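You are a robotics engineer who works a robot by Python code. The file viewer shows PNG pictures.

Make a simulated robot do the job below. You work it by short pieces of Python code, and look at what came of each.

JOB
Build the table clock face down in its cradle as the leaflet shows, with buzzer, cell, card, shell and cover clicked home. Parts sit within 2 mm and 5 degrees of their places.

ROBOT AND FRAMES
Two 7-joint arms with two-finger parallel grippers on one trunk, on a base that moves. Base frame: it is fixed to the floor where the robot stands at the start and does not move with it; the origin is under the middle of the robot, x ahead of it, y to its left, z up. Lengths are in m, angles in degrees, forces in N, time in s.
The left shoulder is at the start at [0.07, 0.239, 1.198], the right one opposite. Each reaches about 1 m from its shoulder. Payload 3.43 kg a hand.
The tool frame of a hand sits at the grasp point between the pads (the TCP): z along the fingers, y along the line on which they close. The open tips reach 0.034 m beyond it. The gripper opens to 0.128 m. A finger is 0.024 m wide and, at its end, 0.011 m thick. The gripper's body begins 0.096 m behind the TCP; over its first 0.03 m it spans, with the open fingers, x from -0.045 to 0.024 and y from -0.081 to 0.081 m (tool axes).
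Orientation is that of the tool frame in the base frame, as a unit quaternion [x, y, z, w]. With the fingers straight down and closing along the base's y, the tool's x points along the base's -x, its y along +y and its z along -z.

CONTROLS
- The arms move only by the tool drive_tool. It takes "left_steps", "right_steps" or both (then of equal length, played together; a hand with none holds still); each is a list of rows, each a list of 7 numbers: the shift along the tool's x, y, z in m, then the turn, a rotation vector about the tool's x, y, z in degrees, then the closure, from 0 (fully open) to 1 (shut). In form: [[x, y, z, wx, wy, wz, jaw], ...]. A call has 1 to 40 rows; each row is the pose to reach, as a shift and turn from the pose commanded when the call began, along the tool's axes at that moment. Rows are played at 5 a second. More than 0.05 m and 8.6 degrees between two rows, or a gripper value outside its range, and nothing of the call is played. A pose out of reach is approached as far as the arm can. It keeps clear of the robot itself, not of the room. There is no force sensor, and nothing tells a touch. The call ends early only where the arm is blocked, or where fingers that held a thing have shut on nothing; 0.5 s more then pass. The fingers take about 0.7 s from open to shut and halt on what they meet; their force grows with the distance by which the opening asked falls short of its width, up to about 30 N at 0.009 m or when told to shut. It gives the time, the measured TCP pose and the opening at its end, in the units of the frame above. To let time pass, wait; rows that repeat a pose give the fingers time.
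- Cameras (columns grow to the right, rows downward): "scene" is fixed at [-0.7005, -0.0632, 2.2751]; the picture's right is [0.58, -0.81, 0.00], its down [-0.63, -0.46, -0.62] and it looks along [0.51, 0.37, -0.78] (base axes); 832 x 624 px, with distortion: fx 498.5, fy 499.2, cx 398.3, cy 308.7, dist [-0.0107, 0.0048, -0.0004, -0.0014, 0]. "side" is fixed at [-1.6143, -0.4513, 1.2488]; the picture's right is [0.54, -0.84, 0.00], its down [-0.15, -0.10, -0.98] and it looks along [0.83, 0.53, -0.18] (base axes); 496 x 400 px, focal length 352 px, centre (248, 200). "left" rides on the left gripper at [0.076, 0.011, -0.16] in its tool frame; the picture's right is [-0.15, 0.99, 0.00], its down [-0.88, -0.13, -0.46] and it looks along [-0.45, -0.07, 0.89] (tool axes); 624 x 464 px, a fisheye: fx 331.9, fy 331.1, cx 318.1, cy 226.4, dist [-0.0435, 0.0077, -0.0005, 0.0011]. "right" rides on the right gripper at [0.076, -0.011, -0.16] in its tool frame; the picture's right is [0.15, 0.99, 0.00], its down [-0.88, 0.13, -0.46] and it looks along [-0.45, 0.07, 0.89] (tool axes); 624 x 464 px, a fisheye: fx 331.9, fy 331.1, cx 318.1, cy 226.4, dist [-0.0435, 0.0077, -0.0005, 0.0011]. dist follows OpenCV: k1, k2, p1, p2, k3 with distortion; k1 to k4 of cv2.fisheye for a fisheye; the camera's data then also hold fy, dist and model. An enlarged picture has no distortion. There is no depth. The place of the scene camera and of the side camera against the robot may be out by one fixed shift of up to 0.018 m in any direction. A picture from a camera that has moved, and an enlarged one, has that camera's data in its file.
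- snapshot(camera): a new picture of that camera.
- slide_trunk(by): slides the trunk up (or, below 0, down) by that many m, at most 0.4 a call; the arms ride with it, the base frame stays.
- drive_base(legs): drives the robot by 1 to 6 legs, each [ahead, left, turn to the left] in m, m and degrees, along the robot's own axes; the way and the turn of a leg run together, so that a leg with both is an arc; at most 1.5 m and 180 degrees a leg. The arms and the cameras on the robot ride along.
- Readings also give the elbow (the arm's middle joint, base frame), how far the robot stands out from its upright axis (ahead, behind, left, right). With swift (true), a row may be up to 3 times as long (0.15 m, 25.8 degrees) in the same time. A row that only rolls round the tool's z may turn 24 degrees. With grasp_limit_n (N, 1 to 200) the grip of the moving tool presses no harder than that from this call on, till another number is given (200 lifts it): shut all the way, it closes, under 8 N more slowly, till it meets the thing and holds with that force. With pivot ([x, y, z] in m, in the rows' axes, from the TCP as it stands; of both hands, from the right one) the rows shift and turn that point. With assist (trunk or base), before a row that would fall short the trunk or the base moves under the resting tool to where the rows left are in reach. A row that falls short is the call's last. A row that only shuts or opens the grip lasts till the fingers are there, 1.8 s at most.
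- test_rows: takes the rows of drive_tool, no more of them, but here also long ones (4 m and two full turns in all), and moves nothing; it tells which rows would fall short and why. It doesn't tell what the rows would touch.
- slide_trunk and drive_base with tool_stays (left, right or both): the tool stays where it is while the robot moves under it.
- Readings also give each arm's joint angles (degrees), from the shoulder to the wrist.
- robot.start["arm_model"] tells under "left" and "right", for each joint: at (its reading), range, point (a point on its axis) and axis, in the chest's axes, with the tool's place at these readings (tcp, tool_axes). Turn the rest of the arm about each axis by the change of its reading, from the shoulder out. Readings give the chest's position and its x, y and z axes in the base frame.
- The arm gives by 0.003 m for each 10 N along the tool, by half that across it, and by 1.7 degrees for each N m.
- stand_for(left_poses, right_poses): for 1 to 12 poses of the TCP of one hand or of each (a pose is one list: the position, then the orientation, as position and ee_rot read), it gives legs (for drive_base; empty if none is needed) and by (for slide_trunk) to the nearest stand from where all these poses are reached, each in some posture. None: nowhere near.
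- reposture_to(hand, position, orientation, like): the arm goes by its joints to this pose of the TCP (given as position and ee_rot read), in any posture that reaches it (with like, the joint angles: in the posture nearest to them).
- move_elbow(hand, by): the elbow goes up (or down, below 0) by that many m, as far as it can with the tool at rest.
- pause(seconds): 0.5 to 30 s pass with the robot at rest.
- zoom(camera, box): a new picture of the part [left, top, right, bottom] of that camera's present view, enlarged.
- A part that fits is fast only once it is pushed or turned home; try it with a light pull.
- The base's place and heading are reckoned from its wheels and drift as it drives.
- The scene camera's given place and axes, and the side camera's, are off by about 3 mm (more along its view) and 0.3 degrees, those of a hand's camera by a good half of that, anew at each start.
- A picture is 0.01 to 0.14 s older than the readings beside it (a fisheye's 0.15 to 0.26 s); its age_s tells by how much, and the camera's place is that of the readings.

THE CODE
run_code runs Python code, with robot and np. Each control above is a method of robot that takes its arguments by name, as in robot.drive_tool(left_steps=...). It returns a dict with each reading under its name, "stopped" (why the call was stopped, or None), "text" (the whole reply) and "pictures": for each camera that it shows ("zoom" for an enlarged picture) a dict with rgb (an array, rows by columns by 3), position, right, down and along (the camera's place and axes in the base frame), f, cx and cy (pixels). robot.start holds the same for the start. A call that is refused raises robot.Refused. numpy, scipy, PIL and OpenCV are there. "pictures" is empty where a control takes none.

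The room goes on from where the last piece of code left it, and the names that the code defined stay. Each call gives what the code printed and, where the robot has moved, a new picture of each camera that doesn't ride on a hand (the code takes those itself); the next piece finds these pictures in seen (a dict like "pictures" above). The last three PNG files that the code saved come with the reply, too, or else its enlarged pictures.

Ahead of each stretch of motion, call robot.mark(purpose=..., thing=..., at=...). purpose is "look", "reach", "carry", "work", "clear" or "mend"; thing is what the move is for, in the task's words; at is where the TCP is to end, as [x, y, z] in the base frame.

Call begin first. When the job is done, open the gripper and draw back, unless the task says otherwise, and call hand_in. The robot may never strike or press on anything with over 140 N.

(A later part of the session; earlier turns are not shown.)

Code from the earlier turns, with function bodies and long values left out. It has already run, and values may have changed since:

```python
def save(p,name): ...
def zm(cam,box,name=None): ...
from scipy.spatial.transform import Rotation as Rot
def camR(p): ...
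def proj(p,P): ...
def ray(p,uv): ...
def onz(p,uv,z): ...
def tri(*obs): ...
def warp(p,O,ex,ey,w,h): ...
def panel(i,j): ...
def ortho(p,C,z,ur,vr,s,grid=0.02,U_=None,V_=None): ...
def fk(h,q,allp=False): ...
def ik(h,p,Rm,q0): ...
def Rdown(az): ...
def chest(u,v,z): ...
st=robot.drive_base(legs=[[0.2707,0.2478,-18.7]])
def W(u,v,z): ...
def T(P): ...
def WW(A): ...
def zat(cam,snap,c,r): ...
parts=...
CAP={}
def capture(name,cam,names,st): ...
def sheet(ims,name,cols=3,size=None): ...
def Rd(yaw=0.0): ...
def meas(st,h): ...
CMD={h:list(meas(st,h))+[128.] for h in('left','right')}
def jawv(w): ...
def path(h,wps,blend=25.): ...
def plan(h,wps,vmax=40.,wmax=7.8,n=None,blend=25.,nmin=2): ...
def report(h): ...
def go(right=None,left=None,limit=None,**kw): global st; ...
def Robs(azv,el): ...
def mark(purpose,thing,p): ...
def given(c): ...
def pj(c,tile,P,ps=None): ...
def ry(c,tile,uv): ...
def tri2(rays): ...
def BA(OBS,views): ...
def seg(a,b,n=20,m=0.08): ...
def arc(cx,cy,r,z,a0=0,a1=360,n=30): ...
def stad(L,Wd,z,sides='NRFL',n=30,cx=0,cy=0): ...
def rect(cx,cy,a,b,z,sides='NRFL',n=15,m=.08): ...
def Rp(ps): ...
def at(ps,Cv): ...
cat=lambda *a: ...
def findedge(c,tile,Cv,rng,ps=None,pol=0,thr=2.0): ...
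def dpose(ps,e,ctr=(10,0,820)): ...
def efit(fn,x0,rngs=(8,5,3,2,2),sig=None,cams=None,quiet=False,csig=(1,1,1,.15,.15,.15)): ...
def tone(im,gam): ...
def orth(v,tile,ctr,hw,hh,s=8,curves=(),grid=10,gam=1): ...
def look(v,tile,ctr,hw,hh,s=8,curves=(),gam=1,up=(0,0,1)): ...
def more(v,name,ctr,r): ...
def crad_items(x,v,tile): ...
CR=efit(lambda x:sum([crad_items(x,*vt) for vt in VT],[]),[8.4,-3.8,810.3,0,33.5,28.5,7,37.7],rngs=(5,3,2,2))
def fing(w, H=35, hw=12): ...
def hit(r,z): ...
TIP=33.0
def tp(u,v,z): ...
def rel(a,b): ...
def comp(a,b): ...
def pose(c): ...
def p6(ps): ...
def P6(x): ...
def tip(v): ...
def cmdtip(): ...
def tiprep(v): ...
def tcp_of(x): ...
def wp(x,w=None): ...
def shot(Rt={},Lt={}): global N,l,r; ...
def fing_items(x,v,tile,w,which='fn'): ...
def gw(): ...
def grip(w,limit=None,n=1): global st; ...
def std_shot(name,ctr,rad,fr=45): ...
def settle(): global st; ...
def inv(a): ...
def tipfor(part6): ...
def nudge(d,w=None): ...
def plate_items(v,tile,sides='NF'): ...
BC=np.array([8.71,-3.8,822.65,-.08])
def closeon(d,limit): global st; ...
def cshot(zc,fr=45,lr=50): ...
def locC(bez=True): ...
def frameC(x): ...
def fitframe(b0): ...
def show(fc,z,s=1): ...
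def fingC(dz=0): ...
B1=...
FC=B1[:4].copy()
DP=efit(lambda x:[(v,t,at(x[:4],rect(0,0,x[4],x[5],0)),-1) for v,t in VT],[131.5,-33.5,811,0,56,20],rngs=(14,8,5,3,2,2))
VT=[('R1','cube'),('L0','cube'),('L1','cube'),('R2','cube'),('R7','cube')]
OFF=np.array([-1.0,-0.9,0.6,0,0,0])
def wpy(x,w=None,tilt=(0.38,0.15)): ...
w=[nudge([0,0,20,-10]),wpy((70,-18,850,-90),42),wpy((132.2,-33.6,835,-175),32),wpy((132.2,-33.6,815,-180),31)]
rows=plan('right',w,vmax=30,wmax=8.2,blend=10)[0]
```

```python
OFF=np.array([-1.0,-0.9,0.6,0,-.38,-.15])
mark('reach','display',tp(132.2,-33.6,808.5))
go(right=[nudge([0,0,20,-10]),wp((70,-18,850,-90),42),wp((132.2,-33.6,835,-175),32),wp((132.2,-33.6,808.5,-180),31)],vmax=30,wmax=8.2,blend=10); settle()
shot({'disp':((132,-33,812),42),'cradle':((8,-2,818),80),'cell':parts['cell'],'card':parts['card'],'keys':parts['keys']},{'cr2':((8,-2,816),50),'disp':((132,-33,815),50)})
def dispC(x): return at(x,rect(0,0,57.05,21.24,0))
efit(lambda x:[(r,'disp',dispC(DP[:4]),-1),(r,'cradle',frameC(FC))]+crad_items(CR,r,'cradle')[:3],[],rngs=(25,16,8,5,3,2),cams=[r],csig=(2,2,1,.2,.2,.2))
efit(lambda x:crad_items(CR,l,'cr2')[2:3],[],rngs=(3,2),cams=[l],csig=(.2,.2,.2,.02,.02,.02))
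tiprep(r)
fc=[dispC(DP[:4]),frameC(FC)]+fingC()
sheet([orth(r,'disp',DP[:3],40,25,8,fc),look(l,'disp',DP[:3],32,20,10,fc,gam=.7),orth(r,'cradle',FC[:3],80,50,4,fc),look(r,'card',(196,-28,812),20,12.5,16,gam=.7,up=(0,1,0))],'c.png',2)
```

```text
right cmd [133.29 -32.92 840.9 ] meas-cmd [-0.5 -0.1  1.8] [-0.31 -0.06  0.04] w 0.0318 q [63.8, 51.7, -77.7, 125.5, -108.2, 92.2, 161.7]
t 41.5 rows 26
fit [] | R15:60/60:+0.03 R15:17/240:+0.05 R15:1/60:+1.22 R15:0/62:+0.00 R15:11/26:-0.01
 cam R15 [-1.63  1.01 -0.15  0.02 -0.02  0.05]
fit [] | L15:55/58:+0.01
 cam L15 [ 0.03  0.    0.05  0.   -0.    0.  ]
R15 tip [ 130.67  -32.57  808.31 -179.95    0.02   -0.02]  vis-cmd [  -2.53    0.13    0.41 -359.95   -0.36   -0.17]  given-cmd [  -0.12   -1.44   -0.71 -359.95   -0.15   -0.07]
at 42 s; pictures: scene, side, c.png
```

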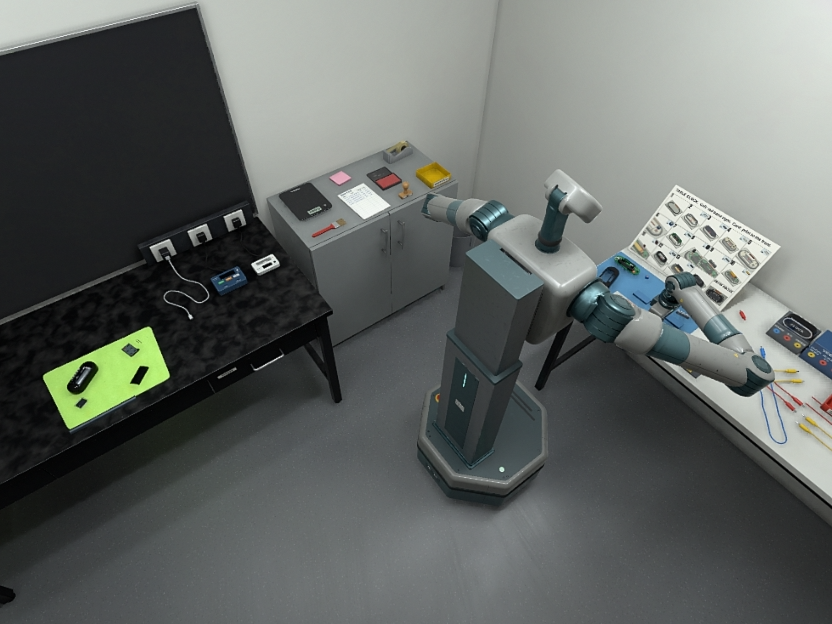

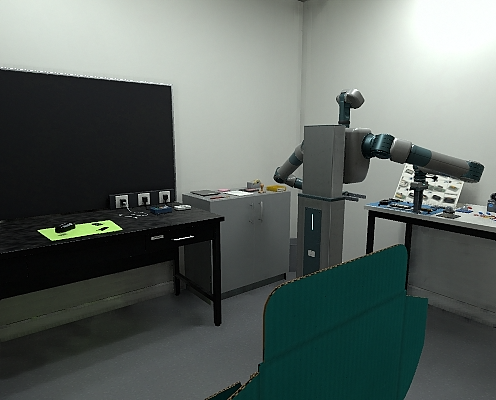

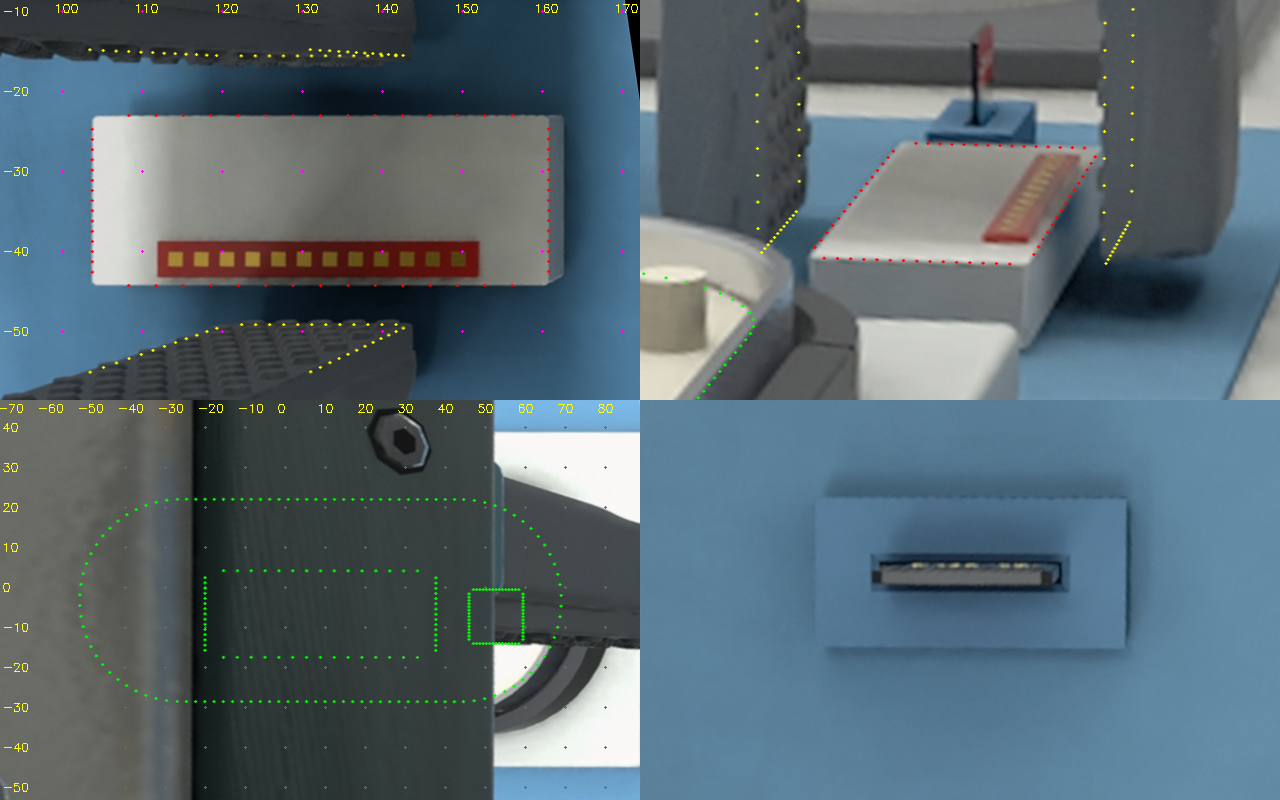

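```python
closeon([0,-1.0,0],15)
assert 18<gw()<23
HOLD=rel(P6(p6(tip(r))+[0,-1.0,0,0,0,0]),P6([DP[0],DP[1],DP[2],DP[3]-180]))
def bycorner(cl,cw,ang): return np.r_[np.array(cw,float)-Rp([0,0,0]+list(ang))@np.array(cl,float),ang]
cl=(-28.5,-10.6,-8.2); wc=at(FC,np.array([-28.85,-3.4-10.8,0]))
OFFC=np.array([-1.4,-0.55,0.7,0.02,-0.38,-0.07])
mark('carry','display',tp(8.8,-6.7,819.5))
up=nudge([0,0,32,10]); OFF=OFFC.copy(); t=tipfor(bycorner(cl,wc+[1,1,2.5],(FC[3],5,-1.5)))
go(right=[up,wp((70,-18,855,-90)),wp(t+[0,0,20,-2,0,0]),wp(t)],vmax=25,wmax=8.2,blend=10); settle()
cshot(826); locC()
b0=p6(comp(tip(r),HOLD)); print(b0)
def fitdisp(b0): return efit(lambda x:[(r,'fing',dispC(x),-1),(l,'cr2',at(x,rect(0,0,57.05,21.24,0,'NL')),-1),(l,'cr2',at(x,rect(0,0,57.05,21.24,-8.2,'NL')))],b0,rngs=(8,5,3,2),sig=[2,2,2,1,.5,.5])
B1=fitdisp(b0+[0,0,0,0,0,0])
def show2(fc,ctr,hw=36,tile='fing',gam=.9):
    sheet([orth(r,tile,ctr,hw,hw*.5,560/hw,fc,gam=gam,grid=5),look(l,'cr2',ctr,hw*.8,hw*.4,700/hw,fc,gam=gam)],'c.png',1)
show2([dispC(B1),frameC(FC),at(B1,rect(0,0,57.05,21.24,-8.2,'NL'))],B1[:3]-[0,0,4])
```

```text
grip 0.0201 None 43.2
right cmd [ 11.49  -8.89 859.23] meas-cmd [-0.8 -0.3  0.7] [-0.14  0.23 -0.3 ] w 0.0201 q [77.9, 34.5, -92.6, 123.0, -109.1, 88.7, -0.5]
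t 48.9 rows 26
fit [] | R16:44/60:+0.07 R16:20/39:-0.21 R16:14/14:+0.12 R16:29/60:-0.21 R16:75/120:+0.17
 cam R16 [ 0.17  0.55 -0.47 -0.04 -0.03 -0.15]
fit [] | L16:56/58:+0.04
 cam L16 [-0.03  0.03 -0.1  -0.    0.01  0.  ]
R16 tip [ 11.23  -6.14 826.64  -0.2    4.94  -1.52]  vis-cmd [-1.06 -0.33  0.25 -0.13 -0.42 -0.11]  given-cmd [-1.89 -0.53 -1.04 -0.09 -0.18  0.09]
[  9.5777  -6.3926 830.0312  -0.2089   4.9598  -1.5416]
fit [  9.66  -6.42 829.83  -0.08   5.49  -0.88] | R16:39/60:-0.03 L16:20/30:+0.12 L16:22/30:-0.20
at 49 s; pictures: scene, side, c.png
```

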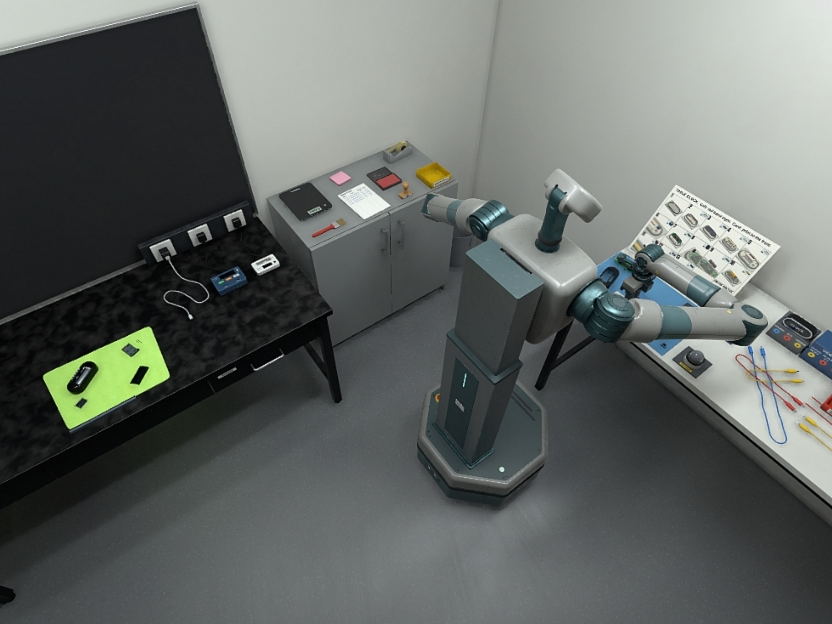

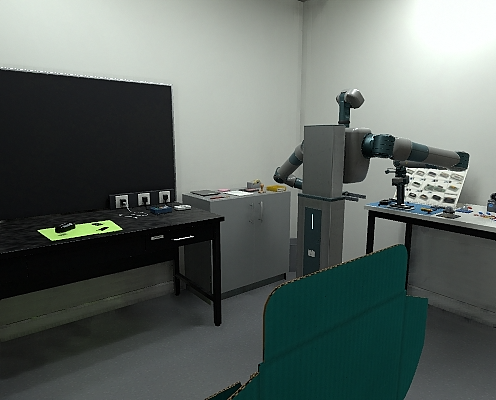

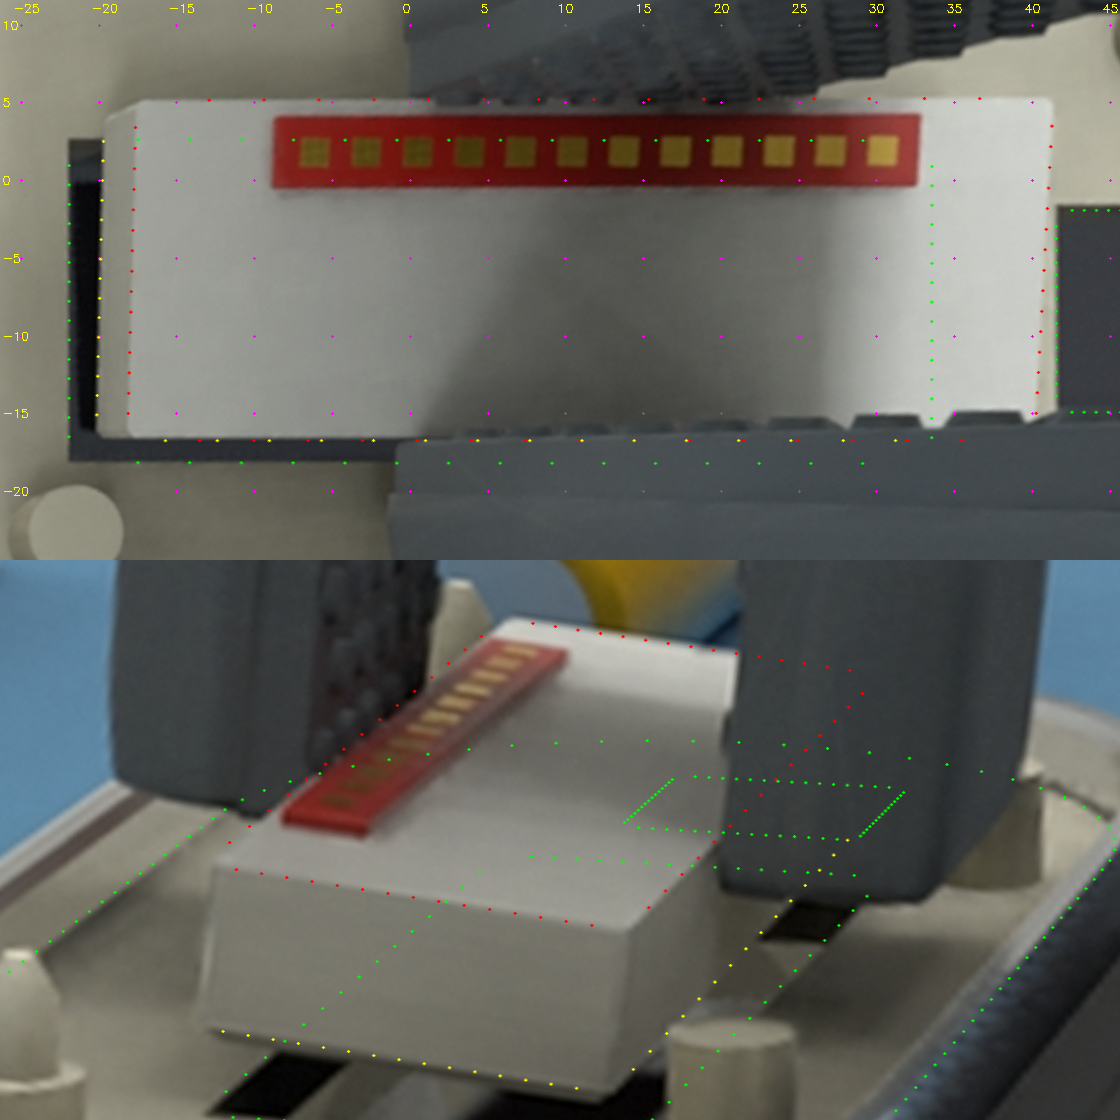

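```python
OFF=p6(tip(r))-p6(cmdtip())
seq=[((.9,.9,-.8),(5,-1.6)),((-.15,-.3,-.95),(5,-1.6)),((0,-.25,-2.2),(2,-.6)),((.2,-.15,-3.55),(0,0))]
def rows_to(ws,limit=None):
    "one row per waypoint"
    global st
    p0,R0,w0=CMD['right']; rows=[]
    for p,Rm,w in ws:
        w0=w0 if w is None else w
        rows.append(list(map(float,np.r_[R0.T@(p-p0)/1000,Rot.from_matrix(R0.T@Rm).as_rotvec(degrees=True),jawv(w0)])))
    st=robot.drive_tool(right_steps=rows,**({'grasp_limit_n':limit} if limit else {})); CMD['right']=[ws[-1][0],ws[-1][1],w0]; report('right')
    if st['stopped']: print('STOPPED',st['stopped'],st['text'])
def dens(xs,ns):
    out=[]; a=p6(cmdtip())+OFF
    for x,n in zip(xs,ns):
        x=np.r_[x,np.zeros(6-len(x))]; out+=[wp(a+(x-a)*(k+1)/n) for k in range(n)]; a=x
    return out
rows_to(dens([tipfor(bycorner(cl,wc+d,(FC[3],)+a)) for d,a in seq],[3,3,3,3])); settle()
cshot(822); locC()
b0=p6(comp(tip(r),HOLD)); print(b0)
B1=efit(lambda x:[(r,'fing',dispC(x)),(l,'cr2',dispC(x))],b0,rngs=(5,3,2),sig=[2,2,2,1,.5,.5])
show2([dispC(B1),frameC(FC)],B1[:3]-[0,0,2])
```

```text
right cmd [ 11.39  -6.95 852.1 ] meas-cmd [-0.6 -0.9  1.7] [-0.21 -0.27  0.12] w 0.0201 q [77.1, 34.6, -91.7, 118.9, -104.0, 87.3, -5.4]
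fit [] | R17:42/60:+0.21 R17:32/71:+0.14 R17:7/8:-0.41 R17:23/60:-0.27 R17:80/120:+0.21
 cam R17 [-0.77  0.11  0.87 -0.16 -0.11  0.16]
fit [] | L17:58/58:+0.00
 cam L17 [ 0.02 -0.03  0.01 -0.   -0.   -0.  ]
R17 tip [  9.81  -7.29 820.32   0.11  -0.19  -0.08]  vis-cmd [-1.5  -0.57  1.23  0.03 -0.58 -0.22]  given-cmd [-2.12 -0.45  0.39  0.25 -0.23 -0.3 ]
[  8.2415  -7.2389 823.7639   0.1063  -0.1645  -0.1084]
fit [  8.51  -7.2  823.02   0.14  -0.04   0.18] | R17:48/60:-0.04 L17:37/60:+0.35
at 53 s; pictures: scene, side, c.png
```

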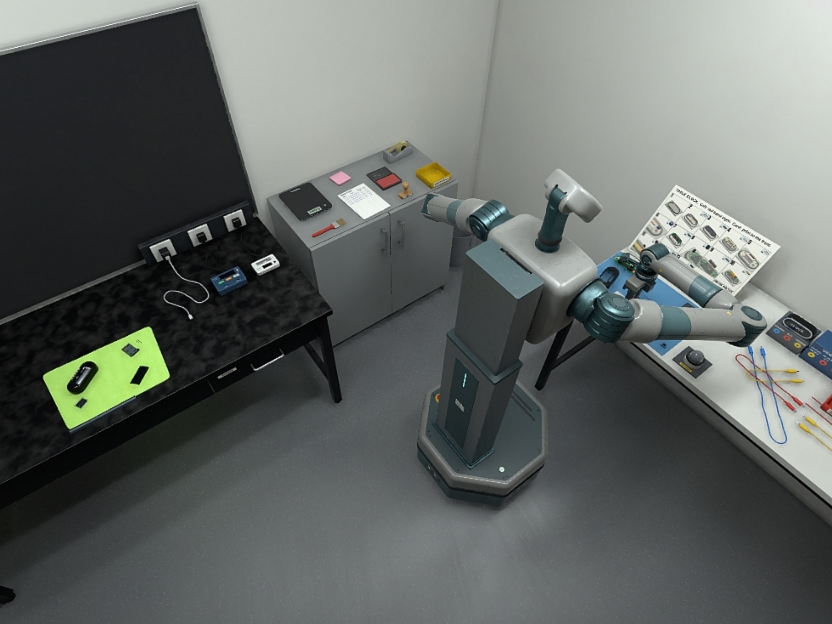

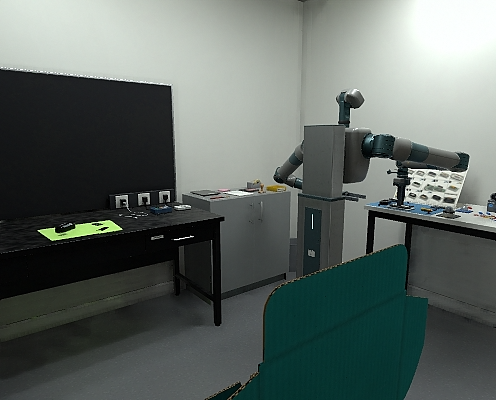

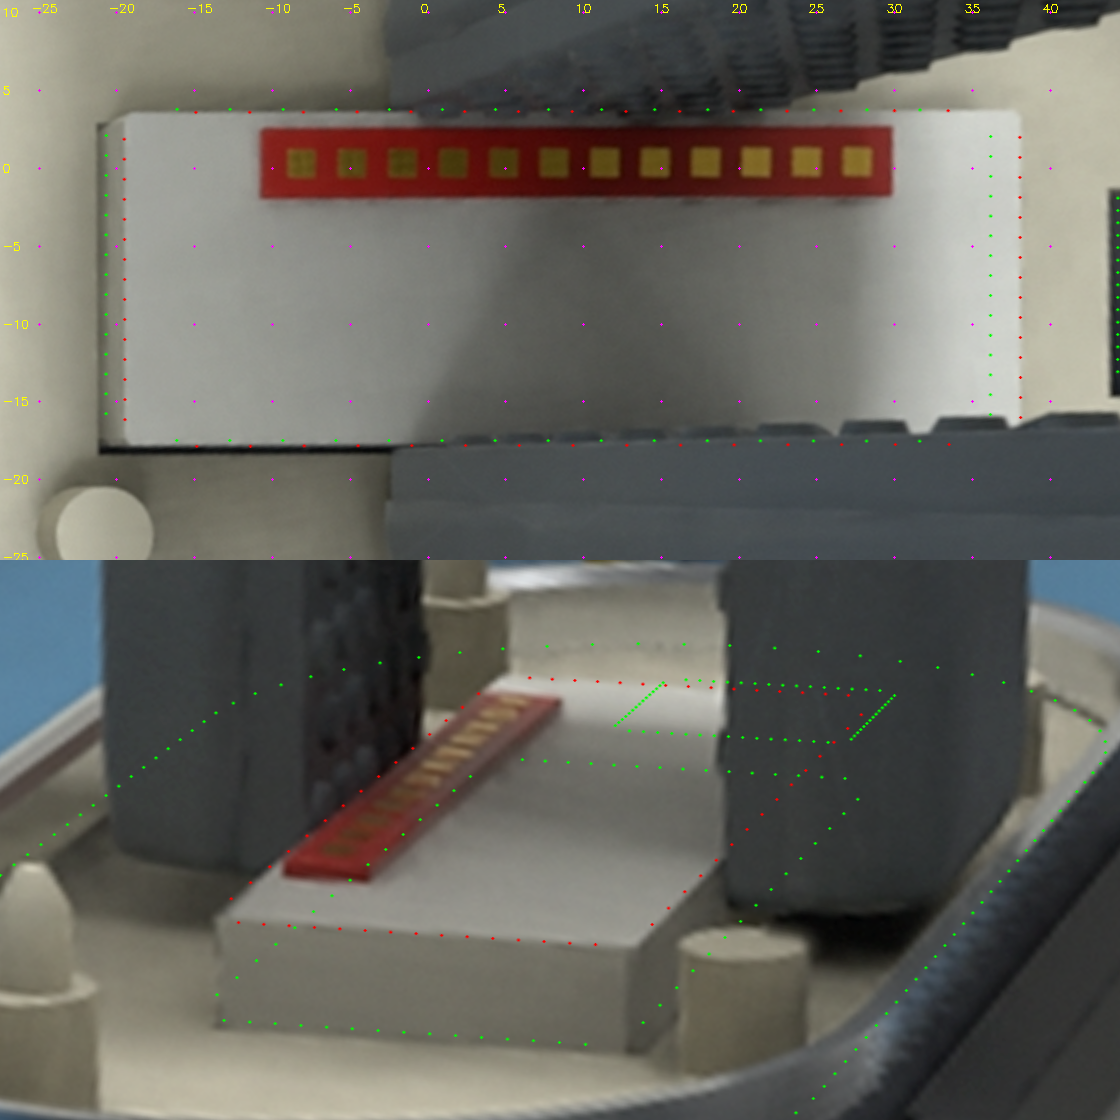

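```python
VT=[('R1','cube'),('L0','cube'),('L1','cube'),('R2','cube'),('R7','cube')]
CU=efit(lambda x:[(v,t,cat(at(x[:4],rect(0,0,x[4],x[4],0,m=.15)),at(x[:4],rect(0,0,x[5],x[5],0.1,m=.15)))) for v,t in VT],[-45.1,197.6,812.5,29,12.8,7],rngs=(4,3,2,2))
print(efit(lambda x:[(v,t,at(CU[:4],rect(0,0,CU[4],CU[4],-x[0],s,m=.15))) for v,t,s in [('L14','pcbR','LN'),('L0','cube','L'),('R7','cube','N'),('R1','cube','N')]],[9.3],rngs=(4,3,2,2)))
mark('clear','display',tp(9.8,-7,840))
grip(23.8)
OFF=np.array([-2.0,0.0,0.7,0.05,-.1,-.05])
ya=CU[3]-90; g=at([CU[0],CU[1],CU[2],ya],np.array([-2.5,0,-3.2]))
mark('reach','sensor cube',tp(*g))
go(right=[nudge([0,.3,18]),nudge([-4,20,30,-8]),wp(np.r_[g+[0,0,28],ya]),wp(np.r_[g,ya],22)],vmax=35,blend=8); settle()
shot({'cube':((-45,197,812),30),'pcb':((-133,182,815),68)},{'cr2':((8,-2,816),50),'cube':((-45,197,812),45)})
def cubeC(x): return cat(at(x,rect(0,0,CU[4],CU[4],0,m=.15)),at(x,rect(0,0,CU[5],CU[5],.1,m=.15)))
efit(lambda x:[(r,'cube',cubeC(CU[:4])[60:],np.array([-1,0,1.])*2)],[],rngs=(25,16,8,5,3,2),cams=[r],csig=(2,2,.5,.1,.1,.1))
efit(lambda x:crad_items(CR,l,'cr2')[2:3]+[(l,'cube',cubeC(CU[:4]))],[],rngs=(3,2),cams=[l],csig=(.2,.2,.2,.02,.02,.02))
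tiprep(r); print(g)
fc=[cubeC(CU[:4])]+fingC()
sheet([orth(r,'cube',CU[:3],25,18,12,fc),look(l,'cube',CU[:3],25,18,12,fc,gam=.7),look(l,'cr2',(8,-4,820),40,28,7.5,gam=.7),CAP[r]['snap']],'c.png',2)
```

```text
fit [-45.01 197.6  812.31  29.48  13.13   7.16] | R1:60/120:-0.17 L0:60/120:+0.06 L1:116/120:+0.02 R2:120/120:-0.00 R7:60/120:-0.09
fit [9.38] | L14:15/30:+0.02 L0:8/15:-0.98 R7:12/15:+0.60 R1:2/15:+1.40
[9.3844]
grip 0.024 None 53.3
right cmd [-44.21 199.72 841.41] meas-cmd [ 0.1 -1.1  1.8] [-0.19  0.16 -0.1 ] w 0.0245 q [77.1, 15.9, -85.4, 70.6, -101.9, 86.5, 25.2]
t 56.4 rows 13
fit [] | R18:60/60:-0.36
 cam R18 [ 0.29 -1.34 -0.46  0.02  0.02 -0.  ]
fit [] | L18:57/58:+0.02 L18:0/120:+0.00
 cam L18 [-0.02  0.06 -0.05  0.    0.    0.01]
R18 tip [-46.03 198.5  808.61 -60.52   0.02   0.02]  vis-cmd [-1.79 -1.28  0.2   0.05 -0.08 -0.03]  given-cmd [-0.12  0.08 -0.91 -0.01 -0.3   0.37]
[-46.2432 199.7807 809.1084]
at 57 s; pictures: scene, side, c.png
```

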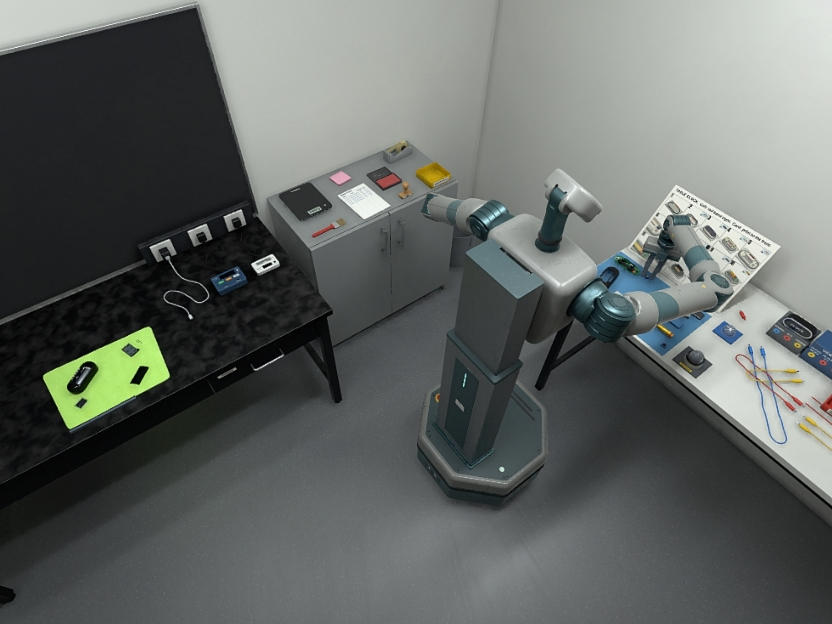

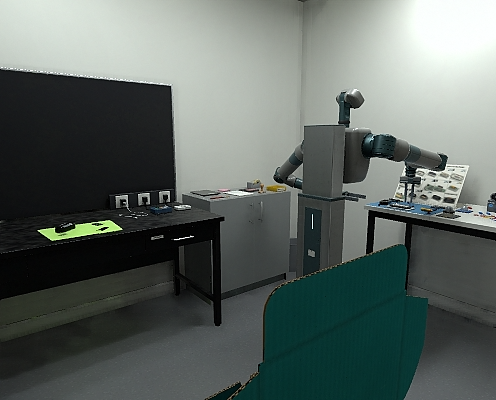

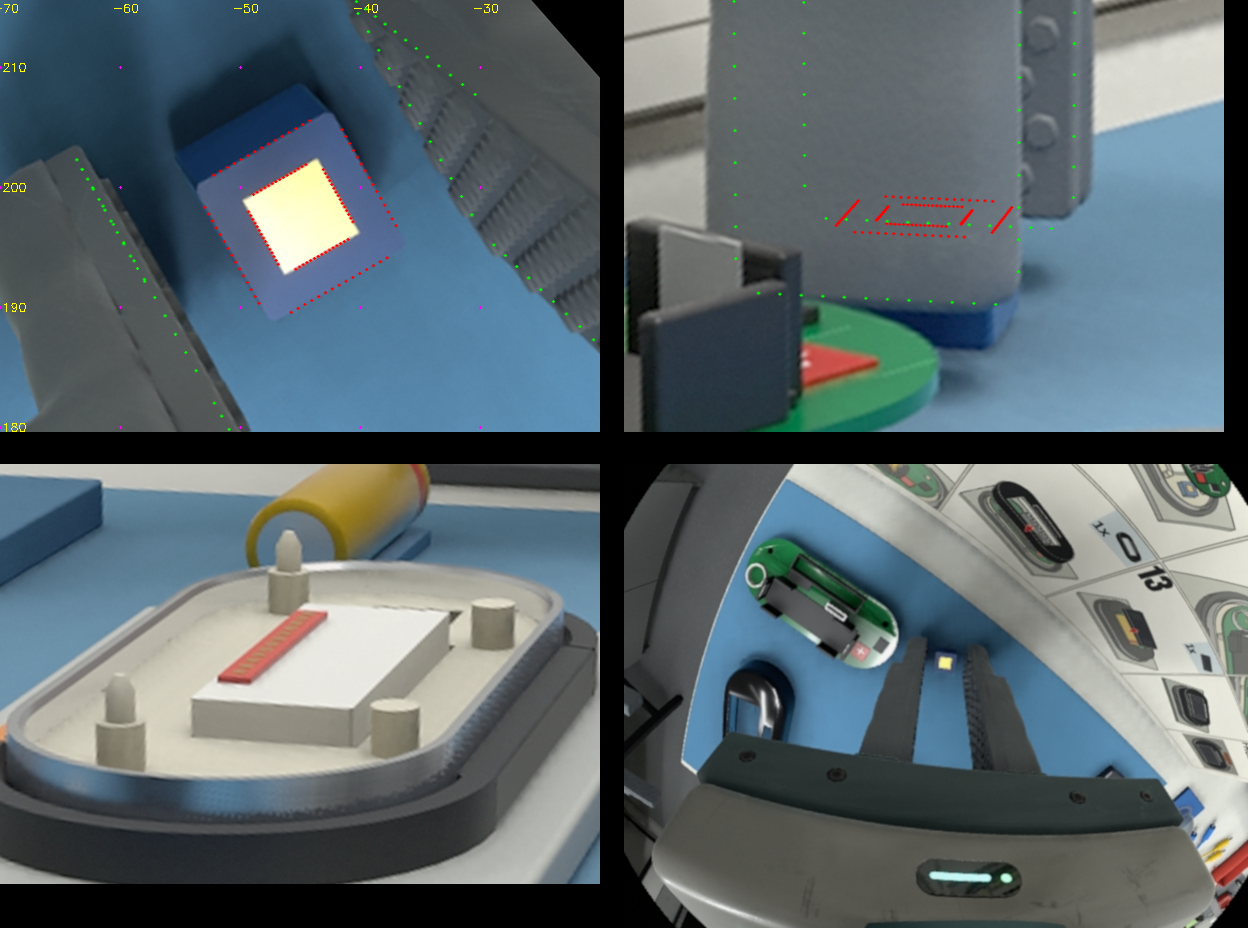

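```python
def frameV(x): return cat(at(x,stad(120.4,50.6,0)),at(x,rect(43.9,-4,13.5,13.5,0)),at(x,arc(-30,-19.4,3.1,6)),at(x,arc(30,-19.4,3.1,6)))
FC=efit(lambda x:[('R17','cradle',frameV(x))],FC+[-.5,-.8,0,0],rngs=(3,2,2),sig=[1,1,.01,1])
closeon([-.2,1.2,.4],12)
assert 10<gw()<14.5
HOLD=rel(P6(p6(tip(r))+[-.2,1.2,.4,0,0,0]),P6([CU[0],CU[1],CU[2],CU[3]]))
cl=(-6.5,6.5,-9.2); wc=at(FC,np.array([43.9-6.8,-4+6.8,0]))
mark('carry','sensor cube',tp(52.3,-5.5,823))
up=nudge([0,0,30]); OFF=np.array([-1.7,-1.2,0.4,0.05,-0.4,-0.1]); t=tipfor(bycorner(cl,wc+[1,-1,2.5],(FC[3],-5,-5)))
go(right=[up,wp(t+[0,0,22,0,0,0]),wp(t)],vmax=30,blend=10); settle()
shot({'cradle':((8,-2,820),80),'fing':((50,-6,822),30)},{'cr2':((8,-2,820),50),'near':((50,-6,822),40)})
def locC(bez=True,extra=[]):
    efit(lambda x:crad_items(CR,r,'cradle')[:3]+plate_items(r,'cradle','NRFL')+extra,[],rngs=(7,4,3,2),cams=[r],csig=(1,1,.6,.12,.12,.12))
    efit(lambda x:crad_items(CR,l,'cr2')[2:3],[],rngs=(3,2),cams=[l],csig=(.2,.2,.2,.02,.02,.02),quiet=True)
    tiprep(r)
locC()
FC2=efit(lambda x:[(r,'cradle',frameV(x)),(r,'fing',frameV(x)[120:])],FC,rngs=(4,3,2),sig=[1,1,.01,1])
b0=p6(comp(tip(r),HOLD)); print(b0)
B1=efit(lambda x:[(r,'fing',cubeC(x)),(l,'near',at(x,rect(0,0,13,13,-9.2,'NL')))],b0,rngs=(8,5,3,2),sig=[2,2,1,1,.3,.3])
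def show2(fc,ctr,hw=36,tile='fing',gam=.9,lt='cr2'):
    sheet([orth(r,tile,ctr,hw,hw*.6,500/hw,fc,gam=gam,grid=5),look(l,lt,ctr,hw,hw*.5,500/hw,fc,gam=gam)],'c.png',1)
show2([cubeC(B1),frameV(FC2),at(B1,rect(0,0,13,13,-9.2))]+fingC(),B1[:3]-[0,0,7],24,lt='near')
```

```text
fit [  8.28  -4.05 818.14   0.27] | R17:146/240:+0.04
grip 0.0123 None 58.0
right cmd [ 51.18  -1.76 859.8 ] meas-cmd [ 0.8 -1.6  1.7] [0.04 0.05 0.07] w 0.0123 q [74.8, 36.6, -86.6, 115.6, -100.1, 95.6, 78.7]
t 61.1 rows 13
fit [] | R19:54/60:+0.43 R19:53/71:-0.04 R19:15/16:+0.16 R19:38/60:-0.39
 cam R19 [-0.11  0.55  0.21  0.08  0.09  0.17]
 cam L19 [ 0.05 -0.07  0.08  0.   -0.01 -0.01]
R19 tip [ 52.15  -4.71 827.46 -89.57  -4.88  -4.91]  vis-cmd [-1.84 -0.31  0.44  0.22 -0.31 -0.02]  given-cmd [ 0.89  0.82 -1.22  0.25 -0.04  0.23]
fit [  8.69  -4.45 818.14  -0.1 ] | R19:112/240:+0.33 R19:19/120:-0.09
[ 51.8957  -6.8402 830.9398   0.4363  -4.9093  -4.9196]
fit [ 51.96  -7.37 831.47   0.4   -4.81  -4.97] | R19:98/120:-0.05 L19:21/30:+0.07
at 62 s; pictures: scene, side, c.png
```

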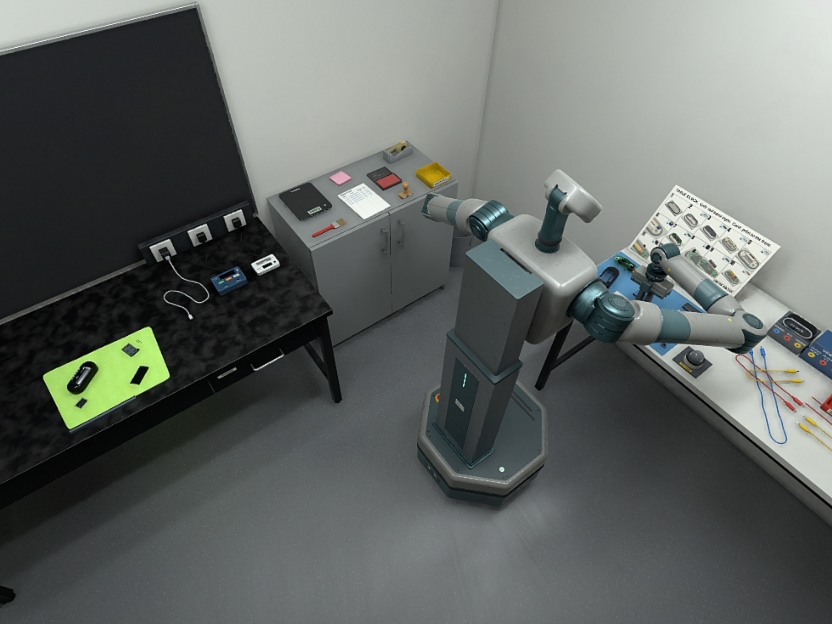

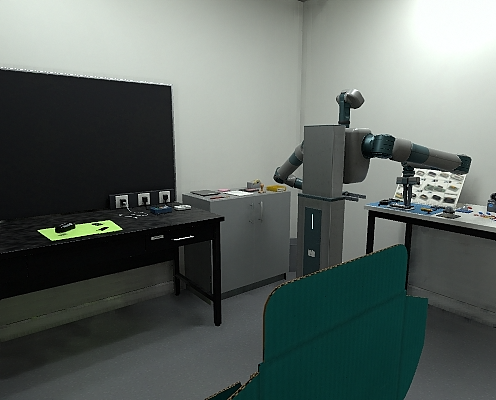

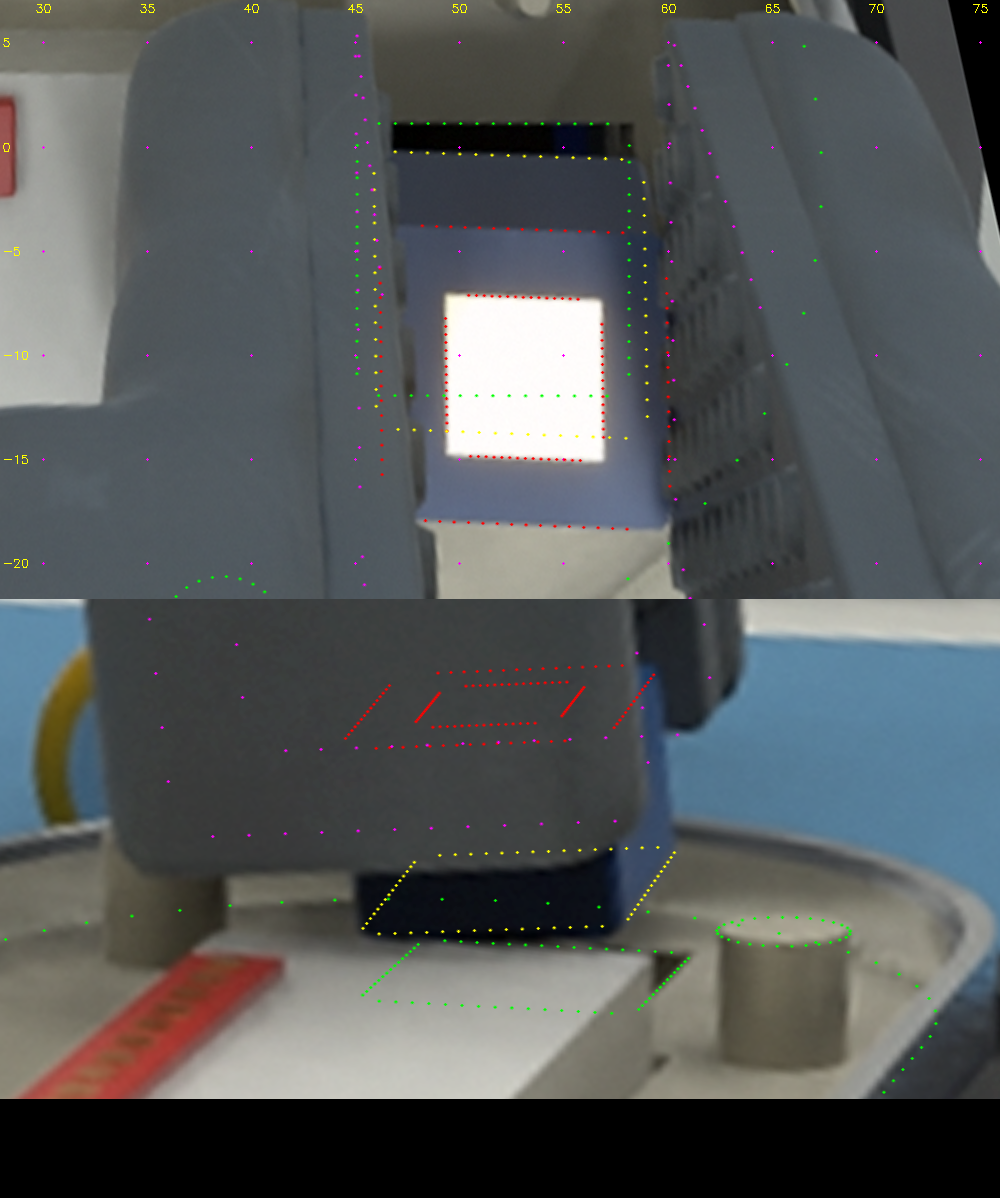

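```python
FC=FC2.copy(); HOLD=rel(tip(r),P6(B1)); OFF=p6(tip(r))-p6(cmdtip()); wc=at(FC,np.array([43.9-6.8+.1,-4+6.8,0]))
seq=[((.9,-.9,-.55),(-5,-5)),((-.1,.25,-.6),(-5,-5)),((.05,.1,-1.1),(-2,-2)),((.25,-.1,-1.4),(0,0))]
rows_to(dens([tipfor(bycorner(cl,wc+d,(FC[3],)+a)) for d,a in seq],[3,3,2,3])); settle()
shot({'cradle':((8,-2,820),80),'fing':((50,-6,822),30)},{'cr2':((8,-2,820),50),'near':((50,-6,822),40)}); locC()
FC2=efit(lambda x:[(r,'cradle',frameV(x)),(r,'fing',frameV(x)[120:])],FC,rngs=(4,3,2),sig=[1,1,.01,1])
b0=p6(comp(tip(r),HOLD)); print(b0)
B1=efit(lambda x:[(r,'fing',cubeC(x))],b0,rngs=(8,5,3,2),sig=[2,2,.2,1,.3,.3])
show2([cubeC(B1),frameV(FC2),at(B1,rect(0,0,13,13,-9.2))]+fingC(),B1[:3]-[0,0,4],24,lt='near')
```

```text
right cmd [ 54.39  -5.16 854.73] meas-cmd [-1.5 -2.6  1. ] [-0.26  0.03 -0.07] w 0.0123 q [72.7, 40.4, -85.4, 120.4, -104.8, 90.7, 79.6]
fit [] | R20:60/60:+0.25 R20:55/72:-0.02 R20:13/13:+0.01 R20:45/60:-0.04
 cam R20 [ 0.01 -0.76  0.42 -0.06  0.07 -0.08]
 cam L20 [ 0.02 -0.01  0.02  0.   -0.   -0.  ]
R20 tip [ 52.18  -6.32 822.64 -90.13  -0.13   0.13]  vis-cmd [-2.16 -1.29  0.92  0.14 -0.37  0.05]  given-cmd [-0.53  1.27  0.14 -0.01 -0.32  0.28]
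fit [  8.85  -4.53 818.14  -0.4 ] | R20:133/240:+0.13 R20:27/120:+0.23
[ 52.312   -9.3034 826.4242  -0.1787  -0.0577   0.0669]
fit [ 52.38  -9.34 826.46  -0.22  -0.07   0.04] | R20:92/120:-0.10
at 65 s; pictures: scene, side, c.png
```

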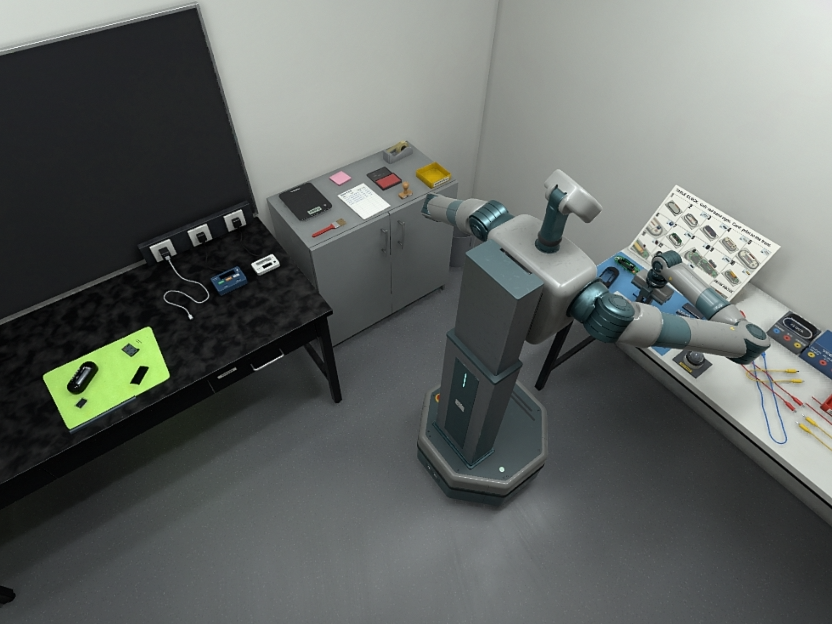

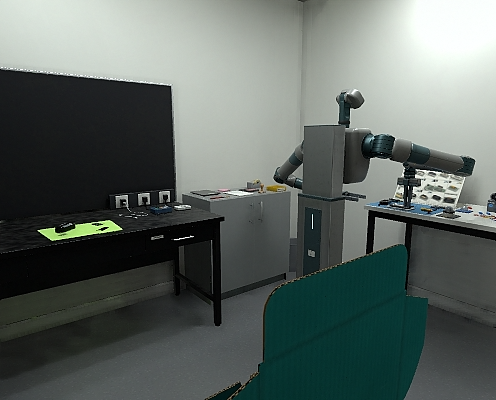

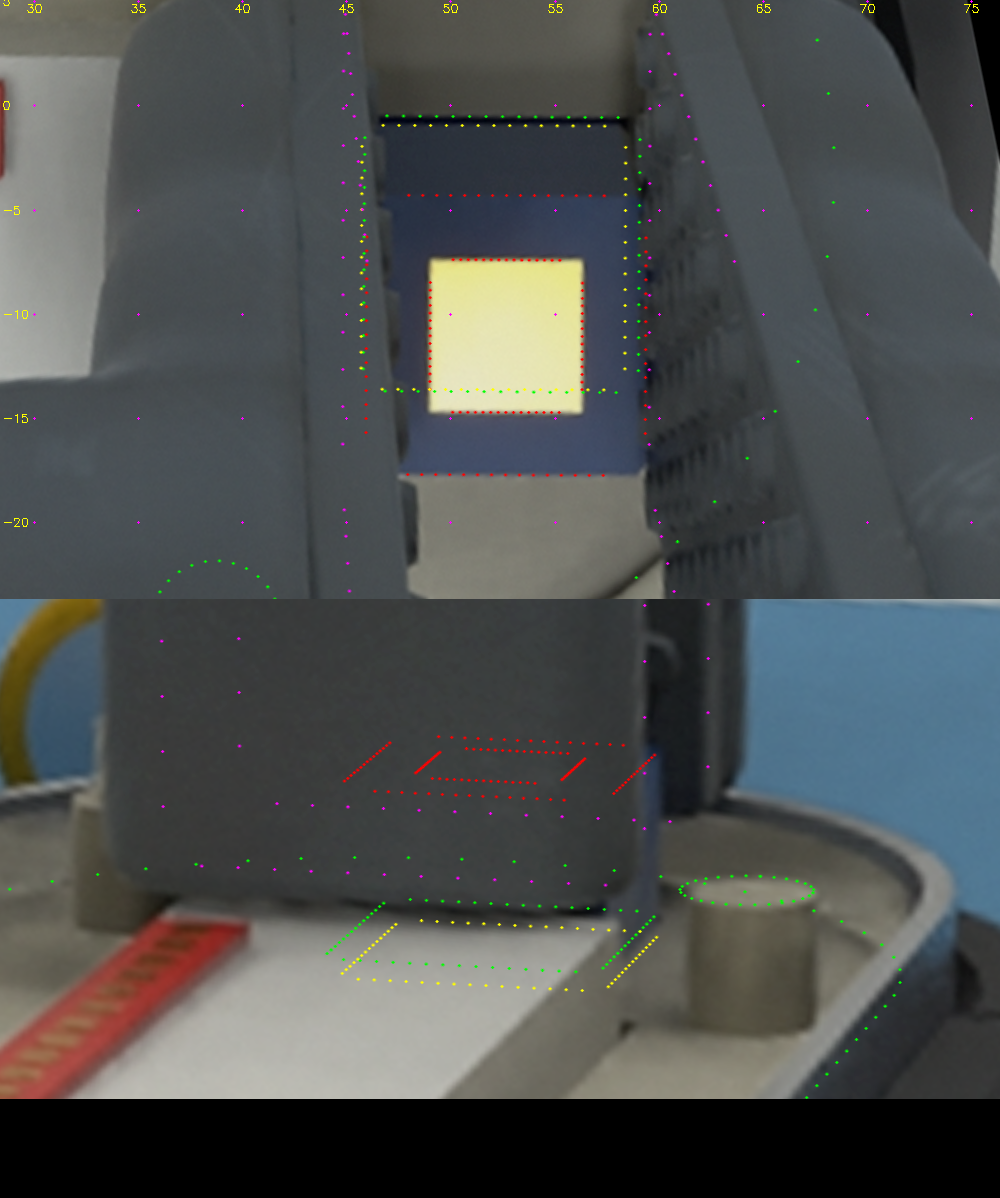

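```python
mark('clear','sensor cube',tp(52.3,-6,845))
grip(16)
shot({'cradle':((8,-2,820),80),'fing':((50,-6,822),30)},{'cr2':((8,-2,820),50),'near':((50,-6,822),40)}); locC()
B1=efit(lambda x:[(r,'fing',cubeC(x))],B1-[0,0,2.9,0,0,0],rngs=(8,5,3,2),sig=[2,2,.2,1,.3,.3])
show2([cubeC(B1),frameV(FC2)],B1[:3]-[0,0,2],24,lt='near')
VT=[('L0','pcb'),('R18','pcb'),('L14','pcb')]
PB=efit(lambda x:[(v,t,at(x[:4],stad(x[4],x[5],0))) for v,t in VT],[-132.9,181.7,813,0,116,46],rngs=(5,3,2,2))
sheet([orth('R18','pcb',PB[:3],64,32,10,[at(PB[:4],stad(PB[4],PB[5],0))],gam=.7),look('L14','pcb',(-133,183,817),55,22,11.6,[at(PB[:4],stad(PB[4],PB[5],0)),at(PB[:4],stad(PB[4],PB[5],-1.6,'NL'))],gam=.6)],'b.png',1)
```

```text
grip 0.0163 None 65.1
fit [] | R21:60/60:+0.24 R21:53/72:-0.02 R21:13/13:+0.04 R21:44/60:-0.04
 cam R21 [ 0.33 -0.55  0.47 -0.06  0.06 -0.09]
 cam L21 [-0.01  0.01 -0.06 -0.    0.    0.  ]
R21 tip [ 52.51  -6.12 822.71 -90.14  -0.13   0.12]  vis-cmd [-1.83 -1.09  0.98  0.13 -0.37  0.04]  given-cmd [-0.28  1.59  0.25 -0.   -0.4   0.24]
fit [ 51.33  -9.3  823.56  -0.51  -0.12   0.03] | R21:108/120:-0.06
fit [-132.88  181.63  813.19    0.09  115.81   46.05] | L0:118/120:+0.04 R18:47/120:-0.47 L14:86/120:-0.10
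at 65 s; pictures: scene, side, c.png, b.png
```

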